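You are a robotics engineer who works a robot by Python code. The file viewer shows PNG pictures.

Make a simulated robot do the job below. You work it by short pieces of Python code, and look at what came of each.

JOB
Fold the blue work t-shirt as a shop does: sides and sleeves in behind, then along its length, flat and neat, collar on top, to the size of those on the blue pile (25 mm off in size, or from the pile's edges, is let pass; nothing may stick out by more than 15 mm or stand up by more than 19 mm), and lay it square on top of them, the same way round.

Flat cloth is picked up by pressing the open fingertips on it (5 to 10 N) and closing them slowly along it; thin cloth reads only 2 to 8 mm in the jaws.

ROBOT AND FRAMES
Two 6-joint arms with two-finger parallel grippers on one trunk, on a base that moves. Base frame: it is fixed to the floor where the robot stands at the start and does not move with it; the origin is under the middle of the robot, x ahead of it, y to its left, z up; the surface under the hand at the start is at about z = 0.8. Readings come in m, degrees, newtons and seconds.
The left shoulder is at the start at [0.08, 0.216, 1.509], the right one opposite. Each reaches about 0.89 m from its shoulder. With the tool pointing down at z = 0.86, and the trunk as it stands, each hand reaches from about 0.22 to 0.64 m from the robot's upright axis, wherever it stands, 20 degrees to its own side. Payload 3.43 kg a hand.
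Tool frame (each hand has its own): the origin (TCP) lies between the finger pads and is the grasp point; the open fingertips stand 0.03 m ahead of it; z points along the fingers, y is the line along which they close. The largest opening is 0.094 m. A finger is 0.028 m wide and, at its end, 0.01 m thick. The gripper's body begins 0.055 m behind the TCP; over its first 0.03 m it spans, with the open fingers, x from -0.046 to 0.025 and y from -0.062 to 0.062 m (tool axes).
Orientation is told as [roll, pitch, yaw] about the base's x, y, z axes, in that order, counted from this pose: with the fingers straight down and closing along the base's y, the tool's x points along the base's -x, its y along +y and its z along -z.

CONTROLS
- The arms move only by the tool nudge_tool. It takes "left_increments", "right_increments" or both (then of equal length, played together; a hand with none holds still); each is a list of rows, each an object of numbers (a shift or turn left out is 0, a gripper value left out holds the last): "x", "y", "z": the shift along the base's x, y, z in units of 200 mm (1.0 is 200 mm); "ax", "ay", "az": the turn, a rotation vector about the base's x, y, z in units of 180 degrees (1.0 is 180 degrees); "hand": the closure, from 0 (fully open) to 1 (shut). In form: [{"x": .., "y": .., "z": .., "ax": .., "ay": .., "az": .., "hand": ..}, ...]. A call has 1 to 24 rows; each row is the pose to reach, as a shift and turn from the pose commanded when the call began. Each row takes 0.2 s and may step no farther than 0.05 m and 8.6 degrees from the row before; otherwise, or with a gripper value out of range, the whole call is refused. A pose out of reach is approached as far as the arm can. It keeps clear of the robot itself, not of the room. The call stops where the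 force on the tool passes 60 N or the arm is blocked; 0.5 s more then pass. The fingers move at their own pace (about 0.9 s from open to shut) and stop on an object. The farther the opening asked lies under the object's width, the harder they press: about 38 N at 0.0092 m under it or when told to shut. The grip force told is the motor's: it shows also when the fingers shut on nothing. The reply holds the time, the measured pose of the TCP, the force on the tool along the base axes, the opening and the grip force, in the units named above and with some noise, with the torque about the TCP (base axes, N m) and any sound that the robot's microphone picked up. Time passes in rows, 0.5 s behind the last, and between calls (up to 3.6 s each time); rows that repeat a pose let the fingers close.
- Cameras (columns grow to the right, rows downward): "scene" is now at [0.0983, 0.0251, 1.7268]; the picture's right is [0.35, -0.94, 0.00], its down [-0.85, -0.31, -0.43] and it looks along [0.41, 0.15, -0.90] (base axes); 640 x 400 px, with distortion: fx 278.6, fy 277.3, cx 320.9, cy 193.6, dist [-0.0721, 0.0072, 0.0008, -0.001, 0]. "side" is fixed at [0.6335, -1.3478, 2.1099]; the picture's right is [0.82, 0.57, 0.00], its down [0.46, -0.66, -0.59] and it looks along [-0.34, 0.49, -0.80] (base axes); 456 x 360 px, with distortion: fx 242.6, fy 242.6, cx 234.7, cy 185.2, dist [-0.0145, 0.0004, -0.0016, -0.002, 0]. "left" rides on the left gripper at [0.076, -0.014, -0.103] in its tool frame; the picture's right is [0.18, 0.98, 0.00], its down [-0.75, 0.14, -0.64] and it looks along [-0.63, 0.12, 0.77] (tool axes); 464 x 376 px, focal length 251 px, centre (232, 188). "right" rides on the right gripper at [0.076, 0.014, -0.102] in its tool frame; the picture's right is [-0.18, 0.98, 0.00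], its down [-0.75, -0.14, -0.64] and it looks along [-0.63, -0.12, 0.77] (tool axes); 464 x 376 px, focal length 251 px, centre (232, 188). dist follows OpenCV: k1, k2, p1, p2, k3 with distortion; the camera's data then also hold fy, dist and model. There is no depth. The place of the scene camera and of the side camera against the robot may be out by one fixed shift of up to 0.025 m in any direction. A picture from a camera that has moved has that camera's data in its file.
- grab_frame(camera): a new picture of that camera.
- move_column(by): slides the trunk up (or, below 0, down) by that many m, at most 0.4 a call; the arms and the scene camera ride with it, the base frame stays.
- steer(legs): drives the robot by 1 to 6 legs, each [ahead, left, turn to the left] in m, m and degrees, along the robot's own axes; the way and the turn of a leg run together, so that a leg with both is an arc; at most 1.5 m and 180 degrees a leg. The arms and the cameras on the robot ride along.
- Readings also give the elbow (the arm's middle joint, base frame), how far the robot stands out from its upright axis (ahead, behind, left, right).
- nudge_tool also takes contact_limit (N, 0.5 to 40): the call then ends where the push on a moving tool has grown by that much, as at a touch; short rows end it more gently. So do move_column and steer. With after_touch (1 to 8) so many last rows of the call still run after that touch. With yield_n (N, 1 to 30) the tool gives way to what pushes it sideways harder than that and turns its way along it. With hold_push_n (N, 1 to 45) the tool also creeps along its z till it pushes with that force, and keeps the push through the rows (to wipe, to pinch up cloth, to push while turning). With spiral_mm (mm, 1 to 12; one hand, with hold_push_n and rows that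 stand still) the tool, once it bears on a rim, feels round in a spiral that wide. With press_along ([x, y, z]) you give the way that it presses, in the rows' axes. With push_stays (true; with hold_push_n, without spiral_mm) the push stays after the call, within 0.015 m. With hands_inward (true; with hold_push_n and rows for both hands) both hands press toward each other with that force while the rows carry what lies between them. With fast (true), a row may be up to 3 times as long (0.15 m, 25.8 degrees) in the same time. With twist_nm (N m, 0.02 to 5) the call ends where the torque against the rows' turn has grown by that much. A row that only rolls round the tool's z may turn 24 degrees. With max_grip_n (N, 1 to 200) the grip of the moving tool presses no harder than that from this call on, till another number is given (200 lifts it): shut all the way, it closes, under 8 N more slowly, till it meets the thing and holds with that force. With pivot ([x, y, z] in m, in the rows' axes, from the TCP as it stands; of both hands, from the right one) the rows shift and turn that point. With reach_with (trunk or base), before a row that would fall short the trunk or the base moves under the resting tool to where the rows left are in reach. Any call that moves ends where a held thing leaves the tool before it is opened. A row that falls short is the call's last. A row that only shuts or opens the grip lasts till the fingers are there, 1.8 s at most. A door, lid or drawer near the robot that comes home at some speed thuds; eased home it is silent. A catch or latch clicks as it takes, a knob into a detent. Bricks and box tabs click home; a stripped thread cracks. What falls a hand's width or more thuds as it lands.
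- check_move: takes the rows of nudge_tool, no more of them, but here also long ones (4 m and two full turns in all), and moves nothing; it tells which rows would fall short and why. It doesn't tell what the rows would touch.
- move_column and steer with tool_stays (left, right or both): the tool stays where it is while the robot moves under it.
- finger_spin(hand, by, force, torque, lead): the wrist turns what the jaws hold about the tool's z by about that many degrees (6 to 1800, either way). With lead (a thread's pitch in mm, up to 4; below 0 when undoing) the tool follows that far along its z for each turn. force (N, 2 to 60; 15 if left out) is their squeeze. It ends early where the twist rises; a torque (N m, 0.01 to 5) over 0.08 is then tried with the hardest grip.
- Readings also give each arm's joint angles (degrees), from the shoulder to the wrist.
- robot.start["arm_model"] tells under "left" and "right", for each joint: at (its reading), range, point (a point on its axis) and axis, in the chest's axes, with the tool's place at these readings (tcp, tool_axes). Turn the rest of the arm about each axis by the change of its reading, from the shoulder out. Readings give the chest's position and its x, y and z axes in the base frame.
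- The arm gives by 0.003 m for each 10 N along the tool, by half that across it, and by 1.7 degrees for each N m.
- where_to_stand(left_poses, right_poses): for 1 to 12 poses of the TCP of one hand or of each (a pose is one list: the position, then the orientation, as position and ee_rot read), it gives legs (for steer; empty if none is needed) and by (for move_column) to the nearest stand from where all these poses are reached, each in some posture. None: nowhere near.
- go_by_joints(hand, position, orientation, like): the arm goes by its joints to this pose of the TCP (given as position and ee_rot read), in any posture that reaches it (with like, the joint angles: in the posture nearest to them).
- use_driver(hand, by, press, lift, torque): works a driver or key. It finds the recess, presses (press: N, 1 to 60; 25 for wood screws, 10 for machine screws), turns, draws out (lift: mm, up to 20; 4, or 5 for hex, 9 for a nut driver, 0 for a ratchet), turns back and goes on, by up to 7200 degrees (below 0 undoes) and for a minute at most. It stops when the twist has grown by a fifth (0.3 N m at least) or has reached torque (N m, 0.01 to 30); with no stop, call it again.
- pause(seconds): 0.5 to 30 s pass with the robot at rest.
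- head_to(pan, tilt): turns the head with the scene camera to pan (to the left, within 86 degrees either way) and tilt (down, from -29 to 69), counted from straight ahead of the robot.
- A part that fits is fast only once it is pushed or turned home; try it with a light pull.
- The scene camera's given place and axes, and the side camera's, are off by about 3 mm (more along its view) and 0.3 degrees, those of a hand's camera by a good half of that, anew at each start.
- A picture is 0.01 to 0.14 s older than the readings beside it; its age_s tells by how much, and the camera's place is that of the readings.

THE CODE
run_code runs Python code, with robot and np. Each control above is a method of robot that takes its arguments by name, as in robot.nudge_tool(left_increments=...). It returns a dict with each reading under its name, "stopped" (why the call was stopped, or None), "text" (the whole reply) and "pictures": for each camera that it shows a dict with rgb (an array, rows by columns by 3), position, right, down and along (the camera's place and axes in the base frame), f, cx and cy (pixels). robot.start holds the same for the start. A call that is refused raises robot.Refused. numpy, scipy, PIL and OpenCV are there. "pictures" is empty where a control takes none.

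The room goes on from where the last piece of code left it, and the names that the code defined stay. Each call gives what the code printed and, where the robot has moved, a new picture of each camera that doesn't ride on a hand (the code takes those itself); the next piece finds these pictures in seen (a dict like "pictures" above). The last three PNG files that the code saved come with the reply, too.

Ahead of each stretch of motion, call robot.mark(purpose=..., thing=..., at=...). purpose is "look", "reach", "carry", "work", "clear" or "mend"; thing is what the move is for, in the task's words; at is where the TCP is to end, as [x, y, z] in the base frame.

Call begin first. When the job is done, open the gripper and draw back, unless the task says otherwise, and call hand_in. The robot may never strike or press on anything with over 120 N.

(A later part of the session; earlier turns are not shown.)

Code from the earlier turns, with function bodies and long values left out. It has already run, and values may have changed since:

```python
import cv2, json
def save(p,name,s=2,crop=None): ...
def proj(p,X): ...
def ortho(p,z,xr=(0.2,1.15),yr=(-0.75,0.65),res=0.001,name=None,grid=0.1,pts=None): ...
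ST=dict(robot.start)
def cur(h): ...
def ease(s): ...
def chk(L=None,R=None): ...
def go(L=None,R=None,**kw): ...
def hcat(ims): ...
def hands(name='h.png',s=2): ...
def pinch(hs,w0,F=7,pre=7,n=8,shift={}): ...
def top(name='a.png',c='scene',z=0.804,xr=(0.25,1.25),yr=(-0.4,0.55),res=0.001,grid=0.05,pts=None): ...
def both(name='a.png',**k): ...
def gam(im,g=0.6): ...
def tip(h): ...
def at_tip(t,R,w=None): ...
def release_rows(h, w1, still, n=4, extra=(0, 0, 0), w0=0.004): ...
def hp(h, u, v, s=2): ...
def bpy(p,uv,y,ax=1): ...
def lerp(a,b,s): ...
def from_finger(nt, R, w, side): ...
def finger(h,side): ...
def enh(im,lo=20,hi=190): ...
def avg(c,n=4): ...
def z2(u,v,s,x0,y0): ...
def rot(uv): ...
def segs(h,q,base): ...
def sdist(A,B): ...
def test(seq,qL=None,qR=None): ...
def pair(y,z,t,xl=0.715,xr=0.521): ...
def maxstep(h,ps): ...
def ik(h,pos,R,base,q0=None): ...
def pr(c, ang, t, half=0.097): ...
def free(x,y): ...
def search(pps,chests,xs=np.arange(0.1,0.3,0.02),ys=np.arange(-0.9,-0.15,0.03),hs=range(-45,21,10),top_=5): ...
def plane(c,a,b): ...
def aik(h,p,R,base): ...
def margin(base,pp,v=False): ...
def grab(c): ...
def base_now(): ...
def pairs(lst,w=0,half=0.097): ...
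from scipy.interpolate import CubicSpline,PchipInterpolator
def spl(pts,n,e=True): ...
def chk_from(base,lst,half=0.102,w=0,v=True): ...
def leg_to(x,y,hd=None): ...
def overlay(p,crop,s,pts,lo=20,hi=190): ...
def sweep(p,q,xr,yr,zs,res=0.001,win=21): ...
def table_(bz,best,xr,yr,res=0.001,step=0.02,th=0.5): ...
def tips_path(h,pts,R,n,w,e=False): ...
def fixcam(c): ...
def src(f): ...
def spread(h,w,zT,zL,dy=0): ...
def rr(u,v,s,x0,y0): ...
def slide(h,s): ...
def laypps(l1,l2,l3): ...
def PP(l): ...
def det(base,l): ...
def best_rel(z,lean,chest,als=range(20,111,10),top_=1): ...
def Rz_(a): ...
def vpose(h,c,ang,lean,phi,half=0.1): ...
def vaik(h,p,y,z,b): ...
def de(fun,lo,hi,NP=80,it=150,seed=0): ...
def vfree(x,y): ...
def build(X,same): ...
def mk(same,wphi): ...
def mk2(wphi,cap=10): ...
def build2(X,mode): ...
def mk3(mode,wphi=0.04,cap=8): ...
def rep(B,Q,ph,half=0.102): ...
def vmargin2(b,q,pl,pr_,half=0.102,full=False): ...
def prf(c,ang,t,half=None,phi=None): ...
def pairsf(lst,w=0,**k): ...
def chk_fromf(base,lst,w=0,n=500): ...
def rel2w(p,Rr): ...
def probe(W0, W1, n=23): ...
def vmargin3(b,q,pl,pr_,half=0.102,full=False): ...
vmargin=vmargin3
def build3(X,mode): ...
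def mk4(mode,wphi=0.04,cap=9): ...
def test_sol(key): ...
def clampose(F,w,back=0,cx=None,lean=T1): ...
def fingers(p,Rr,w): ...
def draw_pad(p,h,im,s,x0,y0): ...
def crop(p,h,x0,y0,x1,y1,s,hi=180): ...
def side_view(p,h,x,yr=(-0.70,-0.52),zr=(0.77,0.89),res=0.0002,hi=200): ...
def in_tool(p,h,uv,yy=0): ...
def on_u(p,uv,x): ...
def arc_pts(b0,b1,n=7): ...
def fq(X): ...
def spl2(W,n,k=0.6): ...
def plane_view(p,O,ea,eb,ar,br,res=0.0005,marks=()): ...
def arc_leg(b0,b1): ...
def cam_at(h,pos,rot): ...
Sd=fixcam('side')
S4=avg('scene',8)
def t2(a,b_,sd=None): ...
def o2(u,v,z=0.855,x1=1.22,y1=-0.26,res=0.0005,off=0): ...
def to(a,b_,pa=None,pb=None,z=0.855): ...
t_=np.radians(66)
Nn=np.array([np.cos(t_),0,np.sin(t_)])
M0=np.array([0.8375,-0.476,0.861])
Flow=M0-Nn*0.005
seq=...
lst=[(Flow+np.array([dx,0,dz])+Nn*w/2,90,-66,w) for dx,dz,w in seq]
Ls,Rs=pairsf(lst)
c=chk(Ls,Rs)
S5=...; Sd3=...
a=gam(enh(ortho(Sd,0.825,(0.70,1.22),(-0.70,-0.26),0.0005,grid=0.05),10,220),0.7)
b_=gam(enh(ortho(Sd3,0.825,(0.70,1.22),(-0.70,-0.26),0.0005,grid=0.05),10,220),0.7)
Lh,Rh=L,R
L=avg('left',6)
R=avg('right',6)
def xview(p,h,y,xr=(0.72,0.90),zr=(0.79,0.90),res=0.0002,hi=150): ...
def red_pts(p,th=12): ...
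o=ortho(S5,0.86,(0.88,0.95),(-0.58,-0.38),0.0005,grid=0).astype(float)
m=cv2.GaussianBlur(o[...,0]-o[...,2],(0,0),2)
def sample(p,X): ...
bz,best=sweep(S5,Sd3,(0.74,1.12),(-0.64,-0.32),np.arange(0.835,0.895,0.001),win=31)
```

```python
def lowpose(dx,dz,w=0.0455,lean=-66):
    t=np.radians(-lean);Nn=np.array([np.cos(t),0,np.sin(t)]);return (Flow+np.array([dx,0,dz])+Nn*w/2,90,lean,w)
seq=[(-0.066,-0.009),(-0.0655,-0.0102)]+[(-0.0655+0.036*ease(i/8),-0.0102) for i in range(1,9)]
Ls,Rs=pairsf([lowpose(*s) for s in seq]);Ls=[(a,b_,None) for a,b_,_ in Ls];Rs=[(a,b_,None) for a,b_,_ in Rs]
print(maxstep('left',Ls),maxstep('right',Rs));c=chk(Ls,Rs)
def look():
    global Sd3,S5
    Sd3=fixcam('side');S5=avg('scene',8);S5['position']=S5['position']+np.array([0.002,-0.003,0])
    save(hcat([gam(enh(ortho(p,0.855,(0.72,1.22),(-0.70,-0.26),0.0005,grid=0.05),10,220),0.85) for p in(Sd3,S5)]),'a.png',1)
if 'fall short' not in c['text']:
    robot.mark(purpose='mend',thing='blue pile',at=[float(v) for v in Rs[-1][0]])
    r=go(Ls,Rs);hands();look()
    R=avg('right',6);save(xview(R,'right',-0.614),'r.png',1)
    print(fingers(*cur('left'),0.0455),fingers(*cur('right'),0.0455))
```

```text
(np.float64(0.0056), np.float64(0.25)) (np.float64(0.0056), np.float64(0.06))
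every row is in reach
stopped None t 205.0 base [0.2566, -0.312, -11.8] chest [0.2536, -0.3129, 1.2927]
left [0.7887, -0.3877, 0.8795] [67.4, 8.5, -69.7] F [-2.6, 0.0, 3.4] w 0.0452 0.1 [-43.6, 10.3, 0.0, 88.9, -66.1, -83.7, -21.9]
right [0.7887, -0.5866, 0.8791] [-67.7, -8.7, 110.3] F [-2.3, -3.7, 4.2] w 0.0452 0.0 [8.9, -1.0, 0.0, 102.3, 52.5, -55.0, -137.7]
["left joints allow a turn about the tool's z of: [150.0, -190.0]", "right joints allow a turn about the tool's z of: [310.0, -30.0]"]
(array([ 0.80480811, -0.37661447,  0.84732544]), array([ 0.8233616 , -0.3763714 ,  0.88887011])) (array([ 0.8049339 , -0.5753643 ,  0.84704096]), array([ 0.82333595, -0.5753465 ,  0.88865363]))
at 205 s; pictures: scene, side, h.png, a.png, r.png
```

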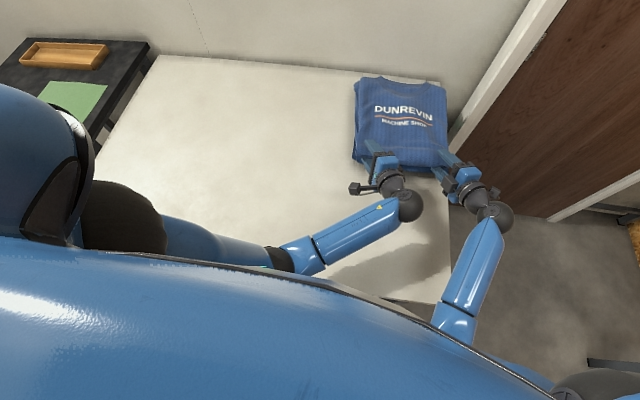

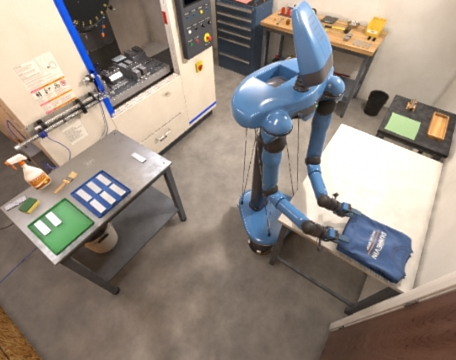

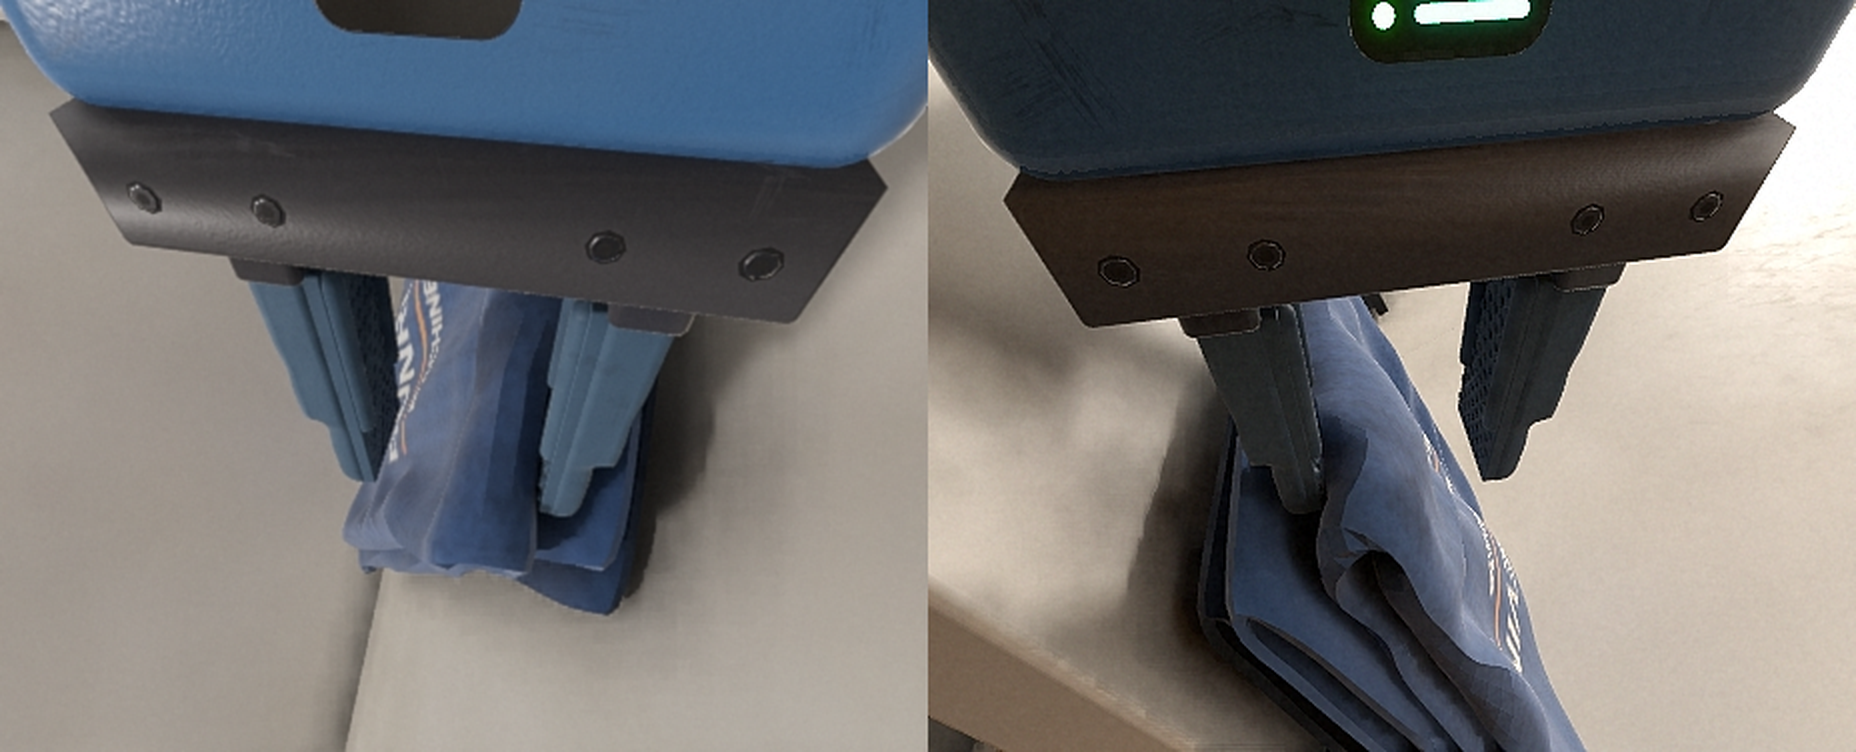

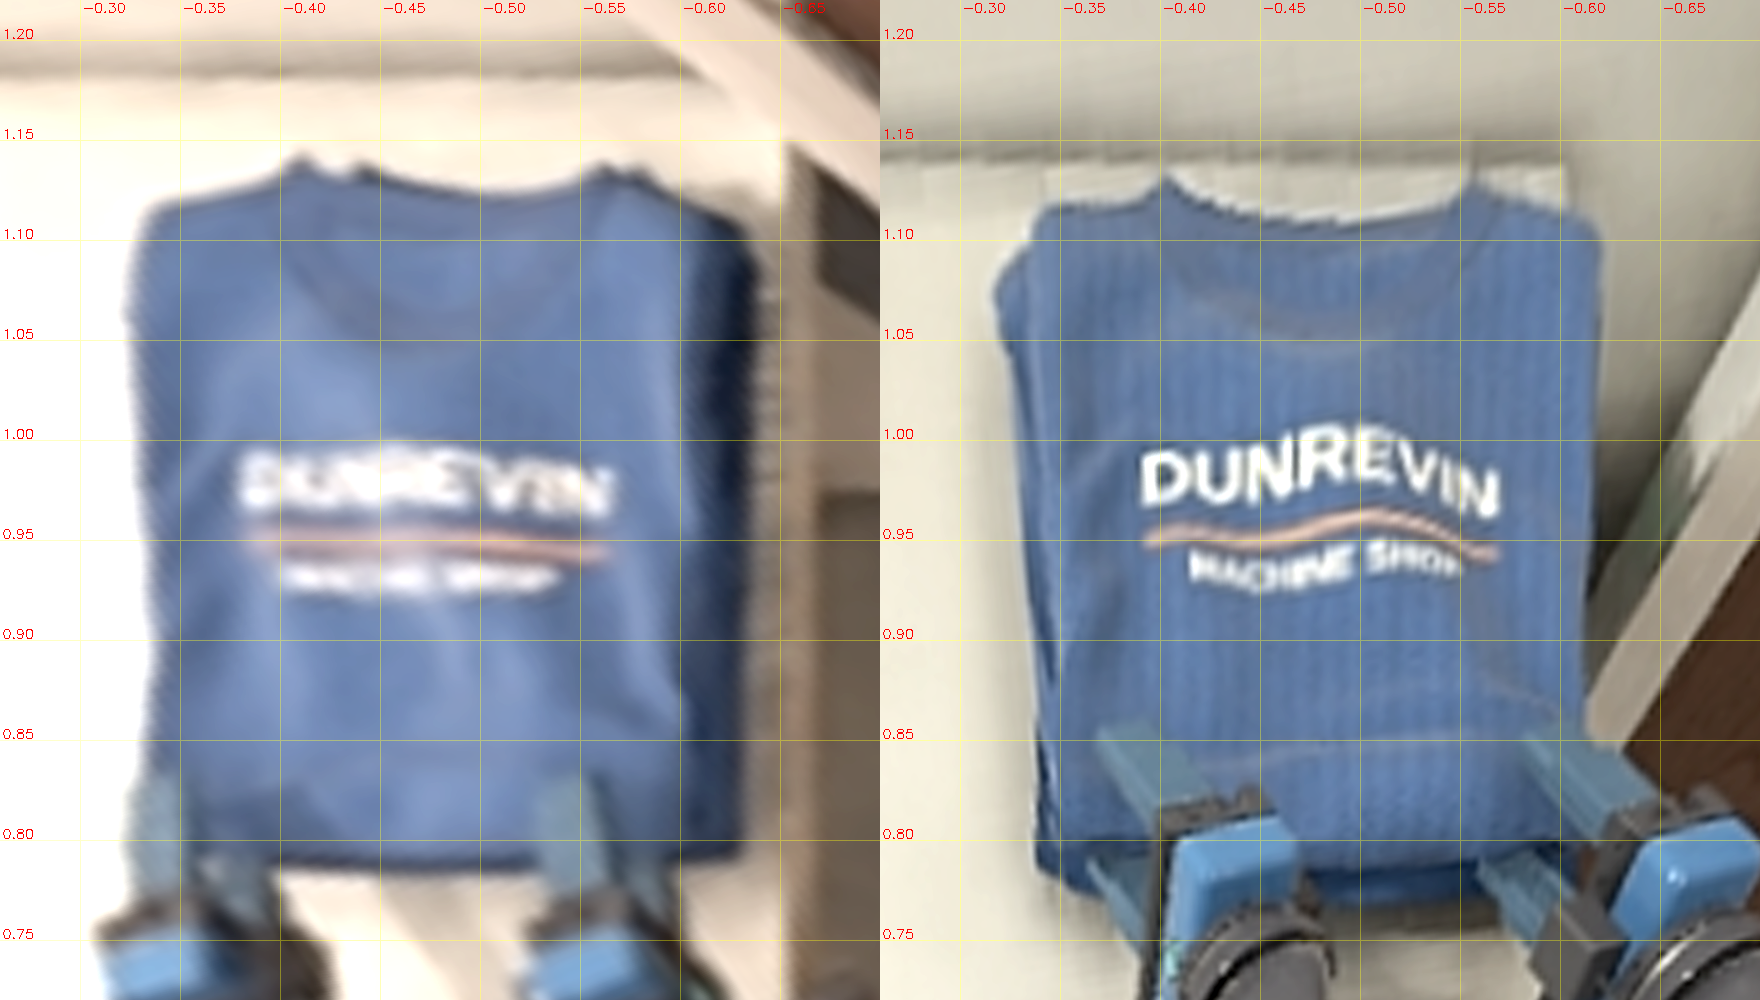

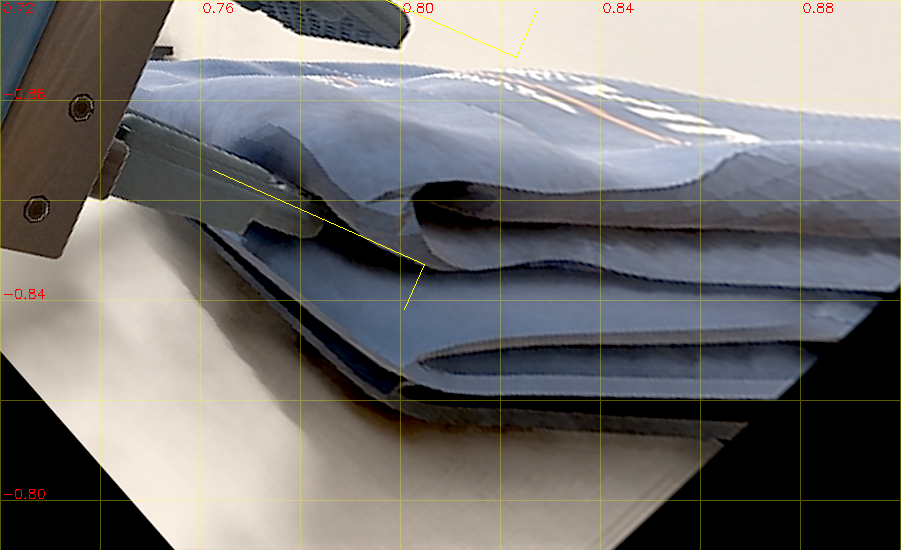

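```python
seq=[(-0.0295,-0.0075),(-0.0295,-0.0055),(-0.032,-0.005),(-0.037,-0.005),(-0.044,-0.005),(-0.052,-0.005),(-0.060,-0.005),(-0.067,-0.004),(-0.072,-0.002)]
Ls,Rs=pairsf([lowpose(*s) for s in seq]);Ls=[(a,b_,None) for a,b_,_ in Ls];Rs=[(a,b_,None) for a,b_,_ in Rs]
print(maxstep('left',Ls),maxstep('right',Rs));c=chk(Ls,Rs)
if 'fall short' not in c['text']:
    robot.mark(purpose='clear',thing='folded blue t-shirt',at=[float(v) for v in Rs[-1][0]])
    r=go(Ls,Rs);hands();look()
    L=avg('left',6);R=avg('right',6);save(xview(R,'right',-0.614,xr=(0.72,1.0),res=0.00025),'r.png',1)
```

```text
(np.float64(0.008), np.float64(0.32)) (np.float64(0.008), np.float64(0.15))
every row is in reach
stopped None t 207.2 base [0.2566, -0.312, -11.8] chest [0.2546, -0.3129, 1.2927]
left [0.7488, -0.388, 0.8851] [67.6, 9.0, -69.7] F [0.8, 0.4, -1.2] w 0.0455 0.0 [-48.5, 7.0, 0.0, 94.1, -67.2, -88.9, -22.2]
right [0.748, -0.5868, 0.8861] [-67.6, -8.7, 110.3] F [0.6, -2.9, 0.2] w 0.0455 0.1 [11.6, -6.9, 0.0, 109.8, 53.4, -58.1, -138.1]
["left joints allow a turn about the tool's z of: [150.0, -190.0]", "right joints allow a turn about the tool's z of: [310.0, -30.0]"]
at 207 s; pictures: scene, side, h.png, a.png, r.png
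```

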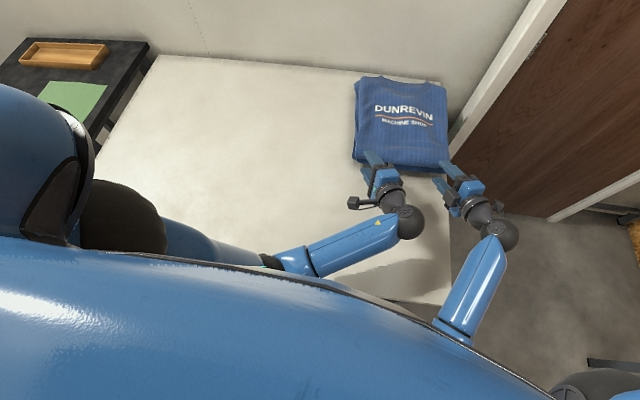

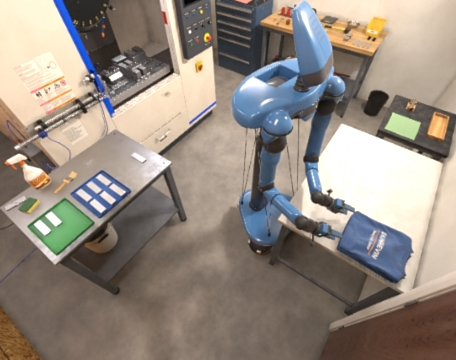

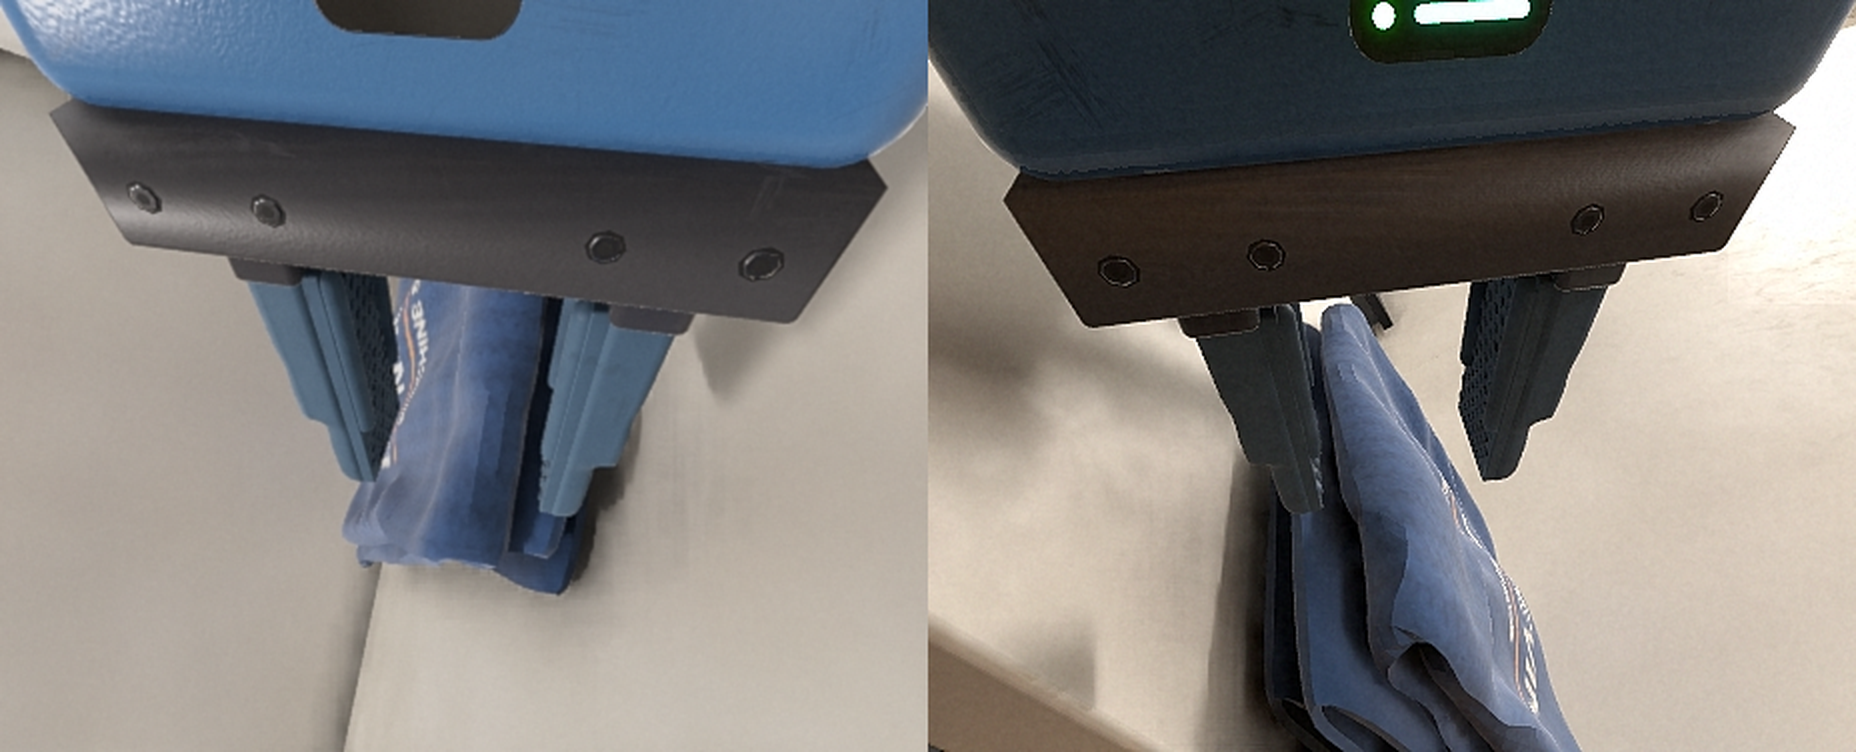

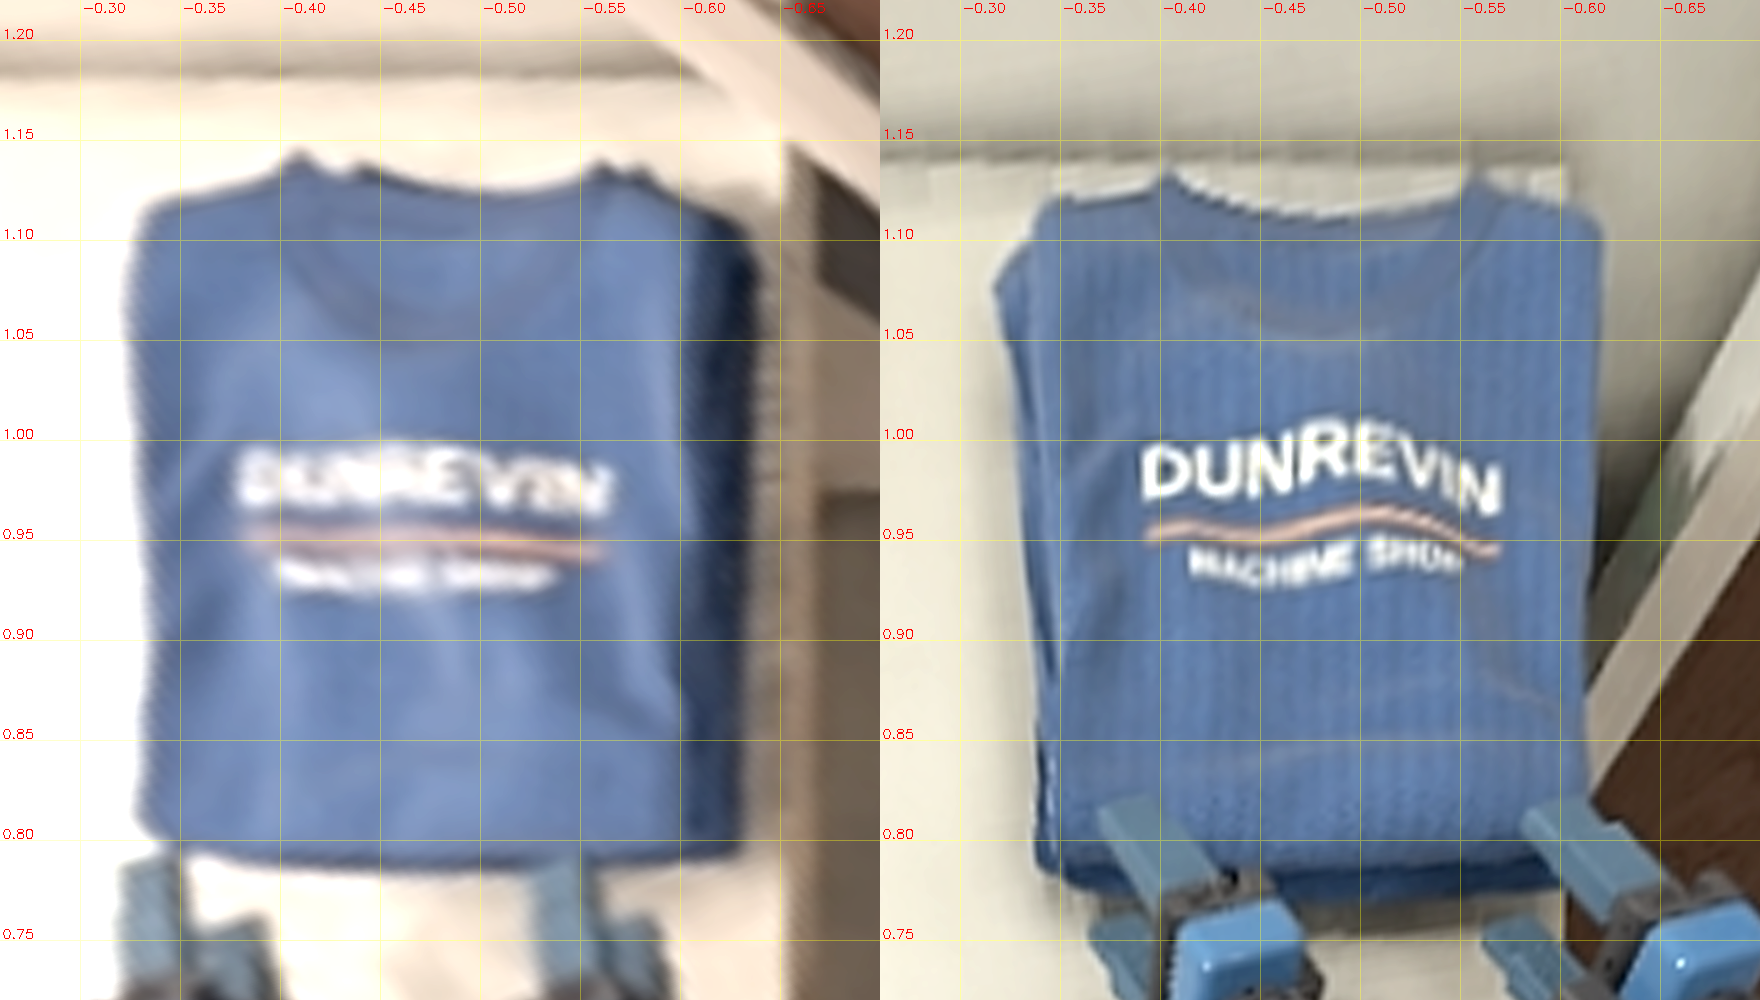

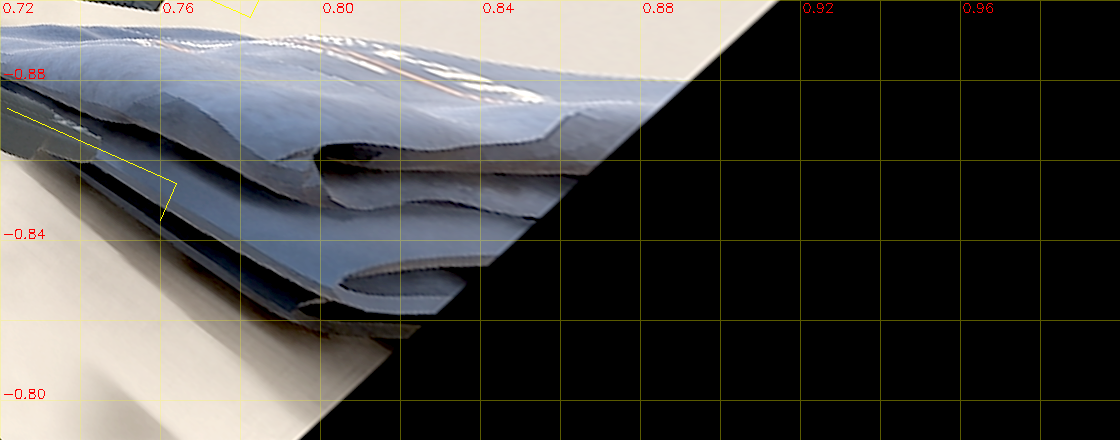

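```python
def az_el_view(p,az0,az1,el0,el1,res=0.04,hi=170):
    az=np.radians(np.arange(az0,az1,-res));el=np.radians(np.arange(el0,el1,-res/3));A_,E_=np.meshgrid(az,el)
    D=np.stack([np.cos(A_)*np.cos(E_),np.sin(A_)*np.cos(E_),np.sin(E_)],-1)
    uv=proj(p,p['position']+D).astype(np.float32)
    im=np.ascontiguousarray(gam(enh(cv2.remap(p['rgb'],uv[...,0],uv[...,1],cv2.INTER_CUBIC),5,hi),0.7))
    def px(X):
        d=np.array(X)-p['position'];return int((az0-np.degrees(np.arctan2(d[1],d[0])))/res),int((el0-np.degrees(np.arctan2(d[2],np.hypot(d[0],d[1]))))/(res/3))
    return im,px
im,px=az_el_view(R,75,15,0,-14)
for X,nm in[((0.95,-0.51),'bulge'),((0.83,-0.50),'fold mid'),((0.90,-0.595),'tube'),((0.93,-0.365),'left ridge'),((0.83,-0.40),'fold L'),((1.0,-0.59),'tube far')]:
    for z in(0.86,0.87,0.88):
        q=px((*X,z));cv2.circle(im,q,3,(255,0,0),-1)
    cv2.putText(im,nm,(q[0]+4,q[1]-6),0,0.5,(255,0,0),1)
save(im,'r.png',1)
im,px=az_el_view(L,10,-50,-2,-16)
for X,nm in[((0.95,-0.51),'bulge'),((0.83,-0.50),'fold mid'),((0.93,-0.365),'left ridge'),((0.83,-0.40),'fold L'),((1.10,-0.36),'shoulder'),((1.07,-0.42),'neck')]:
    for z in(0.86,0.87,0.88):
        q=px((*X,z));cv2.circle(im,q,3,(255,0,0),-1)
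    cv2.putText(im,nm,(q[0]+4,q[1]-6),0,0.5,(255,0,0),1)
save(im,'l.png',1)
print(L['position'],R['position'])
```

```text
[ 0.631  -0.3557  0.9226] [ 0.6809 -0.695   0.9001]
at 207 s; pictures: r.png, l.png
```

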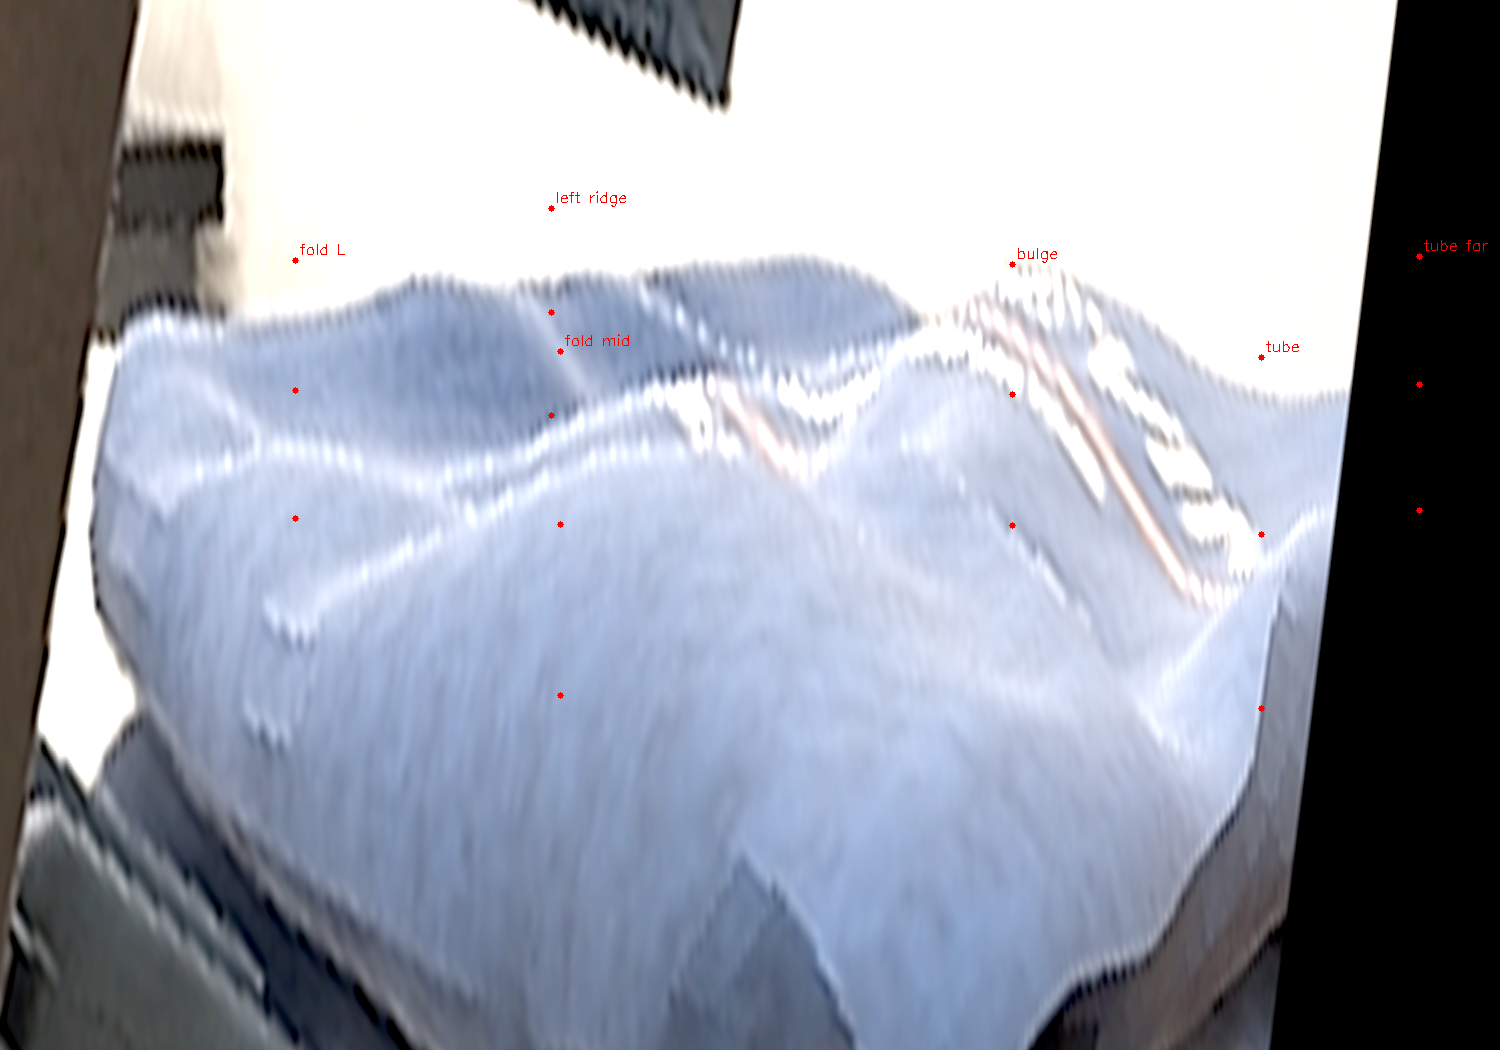

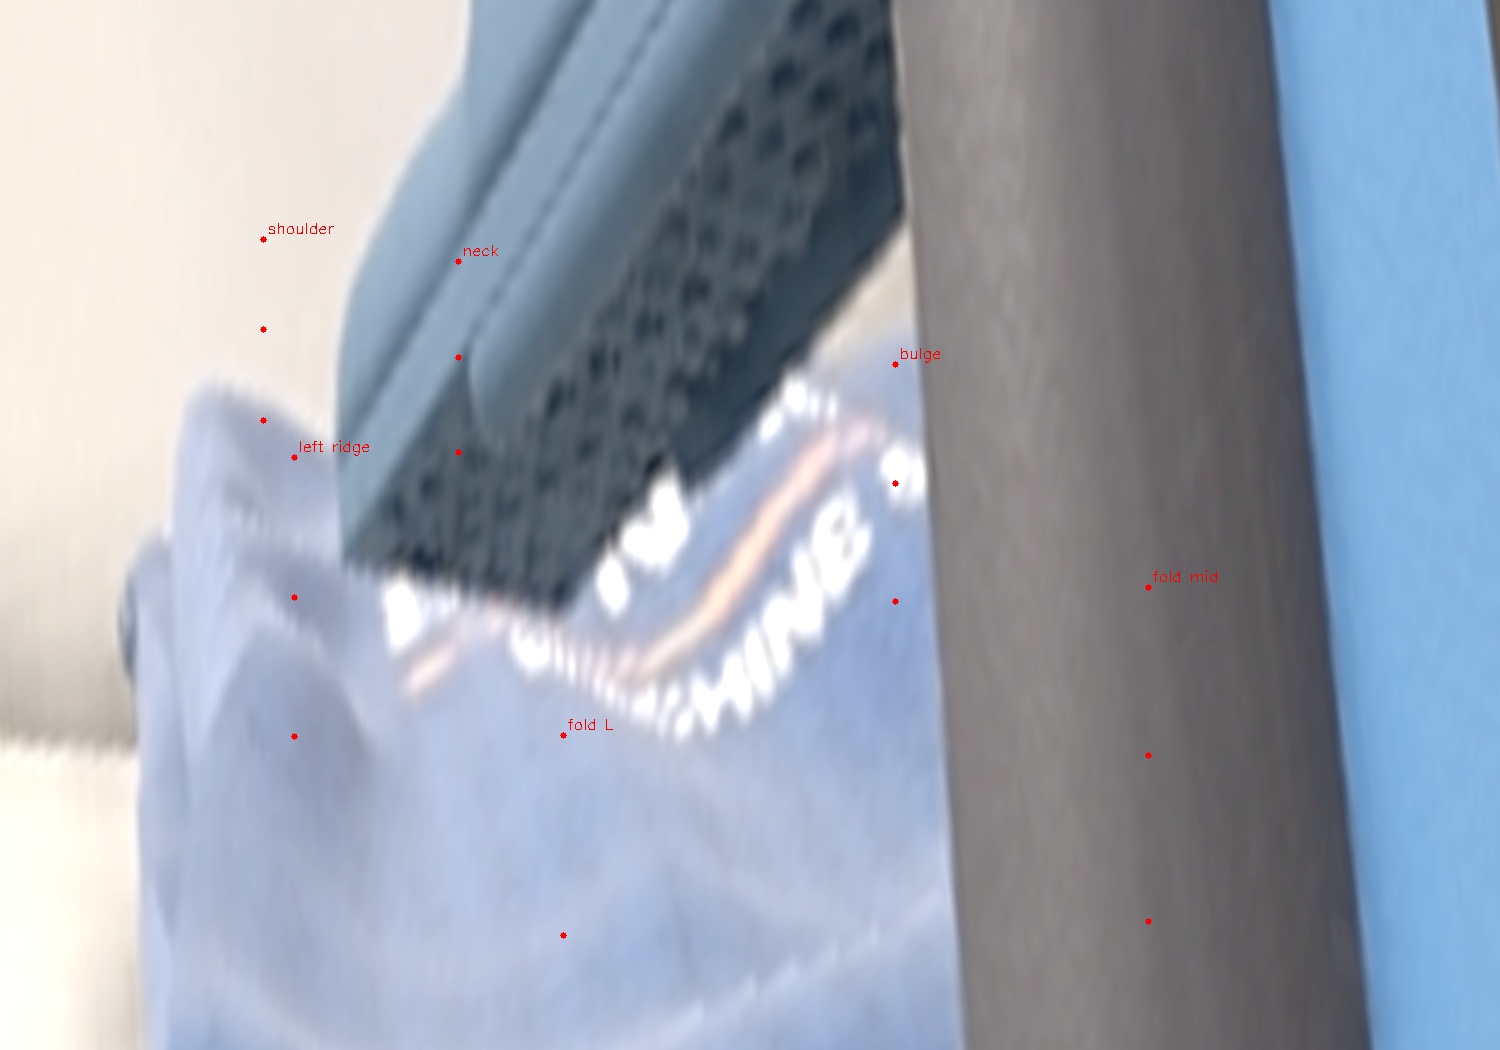

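```python
b=base_now();L6,R6=L,R
c0=(tip('left')+tip('right'))/2;print(c0)
W=np.array([[*c0,-66,22,0.0455],[0.775,-0.476,0.925,-56,20,0.03],[0.83,-0.476,0.965,-42,16,0.0],[0.90,-0.476,0.965,-30,12,0.0]])
d=np.r_[0,np.cumsum(np.linalg.norm(np.diff(W[:,:3],axis=0),axis=1))];f=PchipInterpolator(d,W);n=11
Ls=[];Rs=[];Q=[]
for i in range(1,n+1):
    v=f(d[-1]*(0.7*ease(i/n)+0.3*i/n));a=prf(v[:3],90,v[3],phi=v[4]);w=max(v[5],0.004)
    Ls.append((*a[0],w));Rs.append((*a[1],w));Q.append(round(float(vmargin(np.array([b]),np.array([[*v[:3],90,v[3]]]),v[4],v[4],0.1)[0])))
    print(np.round(fingers(*a[1],w),3).tolist(),end=' ')
print(Q,maxstep('left',Ls),maxstep('right',Rs));c=chk(Ls,Rs)
```

```text
[ 0.77380345 -0.4761277   0.87430403]
[[0.764, -0.576, 0.87], [0.783, -0.576, 0.908]] [[0.765, -0.576, 0.889], [0.783, -0.576, 0.921]] [[0.766, -0.576, 0.908], [0.783, -0.576, 0.934]] [[0.772, -0.576, 0.926], [0.786, -0.576, 0.945]] [[0.791, -0.576, 0.946], [0.799, -0.576, 0.956]] [[0.814, -0.576, 0.961], [0.817, -0.576, 0.964]] [[0.833, -0.576, 0.964], [0.837, -0.576, 0.966]] [[0.851, -0.576, 0.964], [0.854, -0.576, 0.966]] [[0.869, -0.576, 0.964], [0.872, -0.576, 0.966]] [[0.885, -0.576, 0.964], [0.888, -0.576, 0.966]] [[0.898, -0.576, 0.964], [0.902, -0.576, 0.966]] [15, 16, 17, 16, 14, 12, 10, 10, 9, 9, 9] (np.float64(0.0257), np.float64(4.37)) (np.float64(0.0257), np.float64(4.37))
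every row is in reach
at 207 s; pictures: scene, side
```

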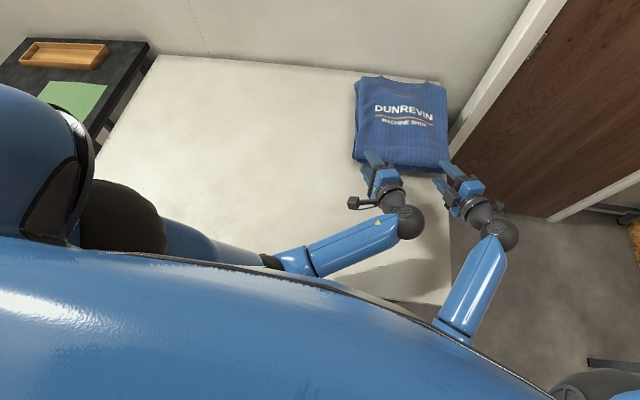

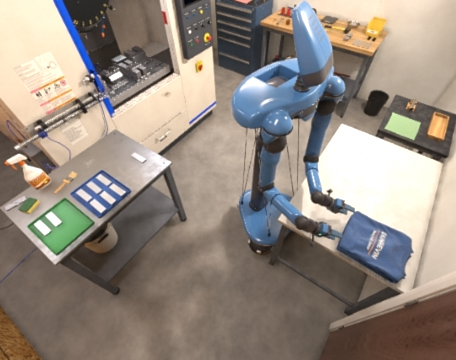

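```python
robot.mark(purpose='reach',thing='ridge on the folded blue t-shirt',at=[float(v) for v in Rs[-1][0]])
r=go(Ls[:8],Rs[:8]);LA,RA=avg('left',8),avg('right',8)
r=go(Ls[8:],Rs[8:]);LB,RB=avg('left',8),avg('right',8)
hands()
XR,YR=(0.77,1.17),(-0.65,-0.31)
save(np.vstack([hcat([gam(enh(ortho(p,0.865,XR,YR,0.0006,grid=0.05),10,200),0.8) for p in ps]) for ps in((LA,RA),(LB,RB))]),'a.png',1)
```

```text
stopped None t 209.4 base [0.2566, -0.312, -11.8] chest [0.2547, -0.313, 1.2927]
left [0.8351, -0.3834, 0.9883] [38.7, 11.5, -80.8] F [0.1, -0.2, 0.0] w 0.0029 0.0 [-31.5, 25.3, 0.0, 102.3, -37.7, -105.2, -59.2]
right [0.8356, -0.5834, 0.9879] [-38.5, -11.8, 99.3] F [-0.1, -2.9, 0.3] w 0.0049 0.0 [0.9, 21.8, 0.0, 108.0, 22.6, -95.4, -98.7]
["left joints allow a turn about the tool's z of: [110.0, -230.0]", "right joints allow a turn about the tool's z of: [270.0, -70.0]"]
stopped None t 210.4 base [0.2566, -0.312, -11.8] chest [0.2553, -0.313, 1.2927]
left [0.8857, -0.3829, 0.9894] [30.1, 10.2, -84.0] F [0.4, -1.0, 0.2] w 0.0029 0.0 [-25.1, 33.5, 0.0, 91.8, -28.2, -106.0, -62.5]
right [0.8855, -0.5816, 0.9898] [-30.5, -10.1, 96.0] F [-0.8, -1.3, 0.5] w 0.0049 0.1 [-2.3, 32.2, 0.0, 94.0, 16.5, -98.0, -96.3]
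["left joints allow a turn about the tool's z of: [110.0, -230.0]", "right joints allow a turn about the tool's z of: [260.0, -70.0]"]
at 210 s; pictures: scene, side, h.png, a.png
```

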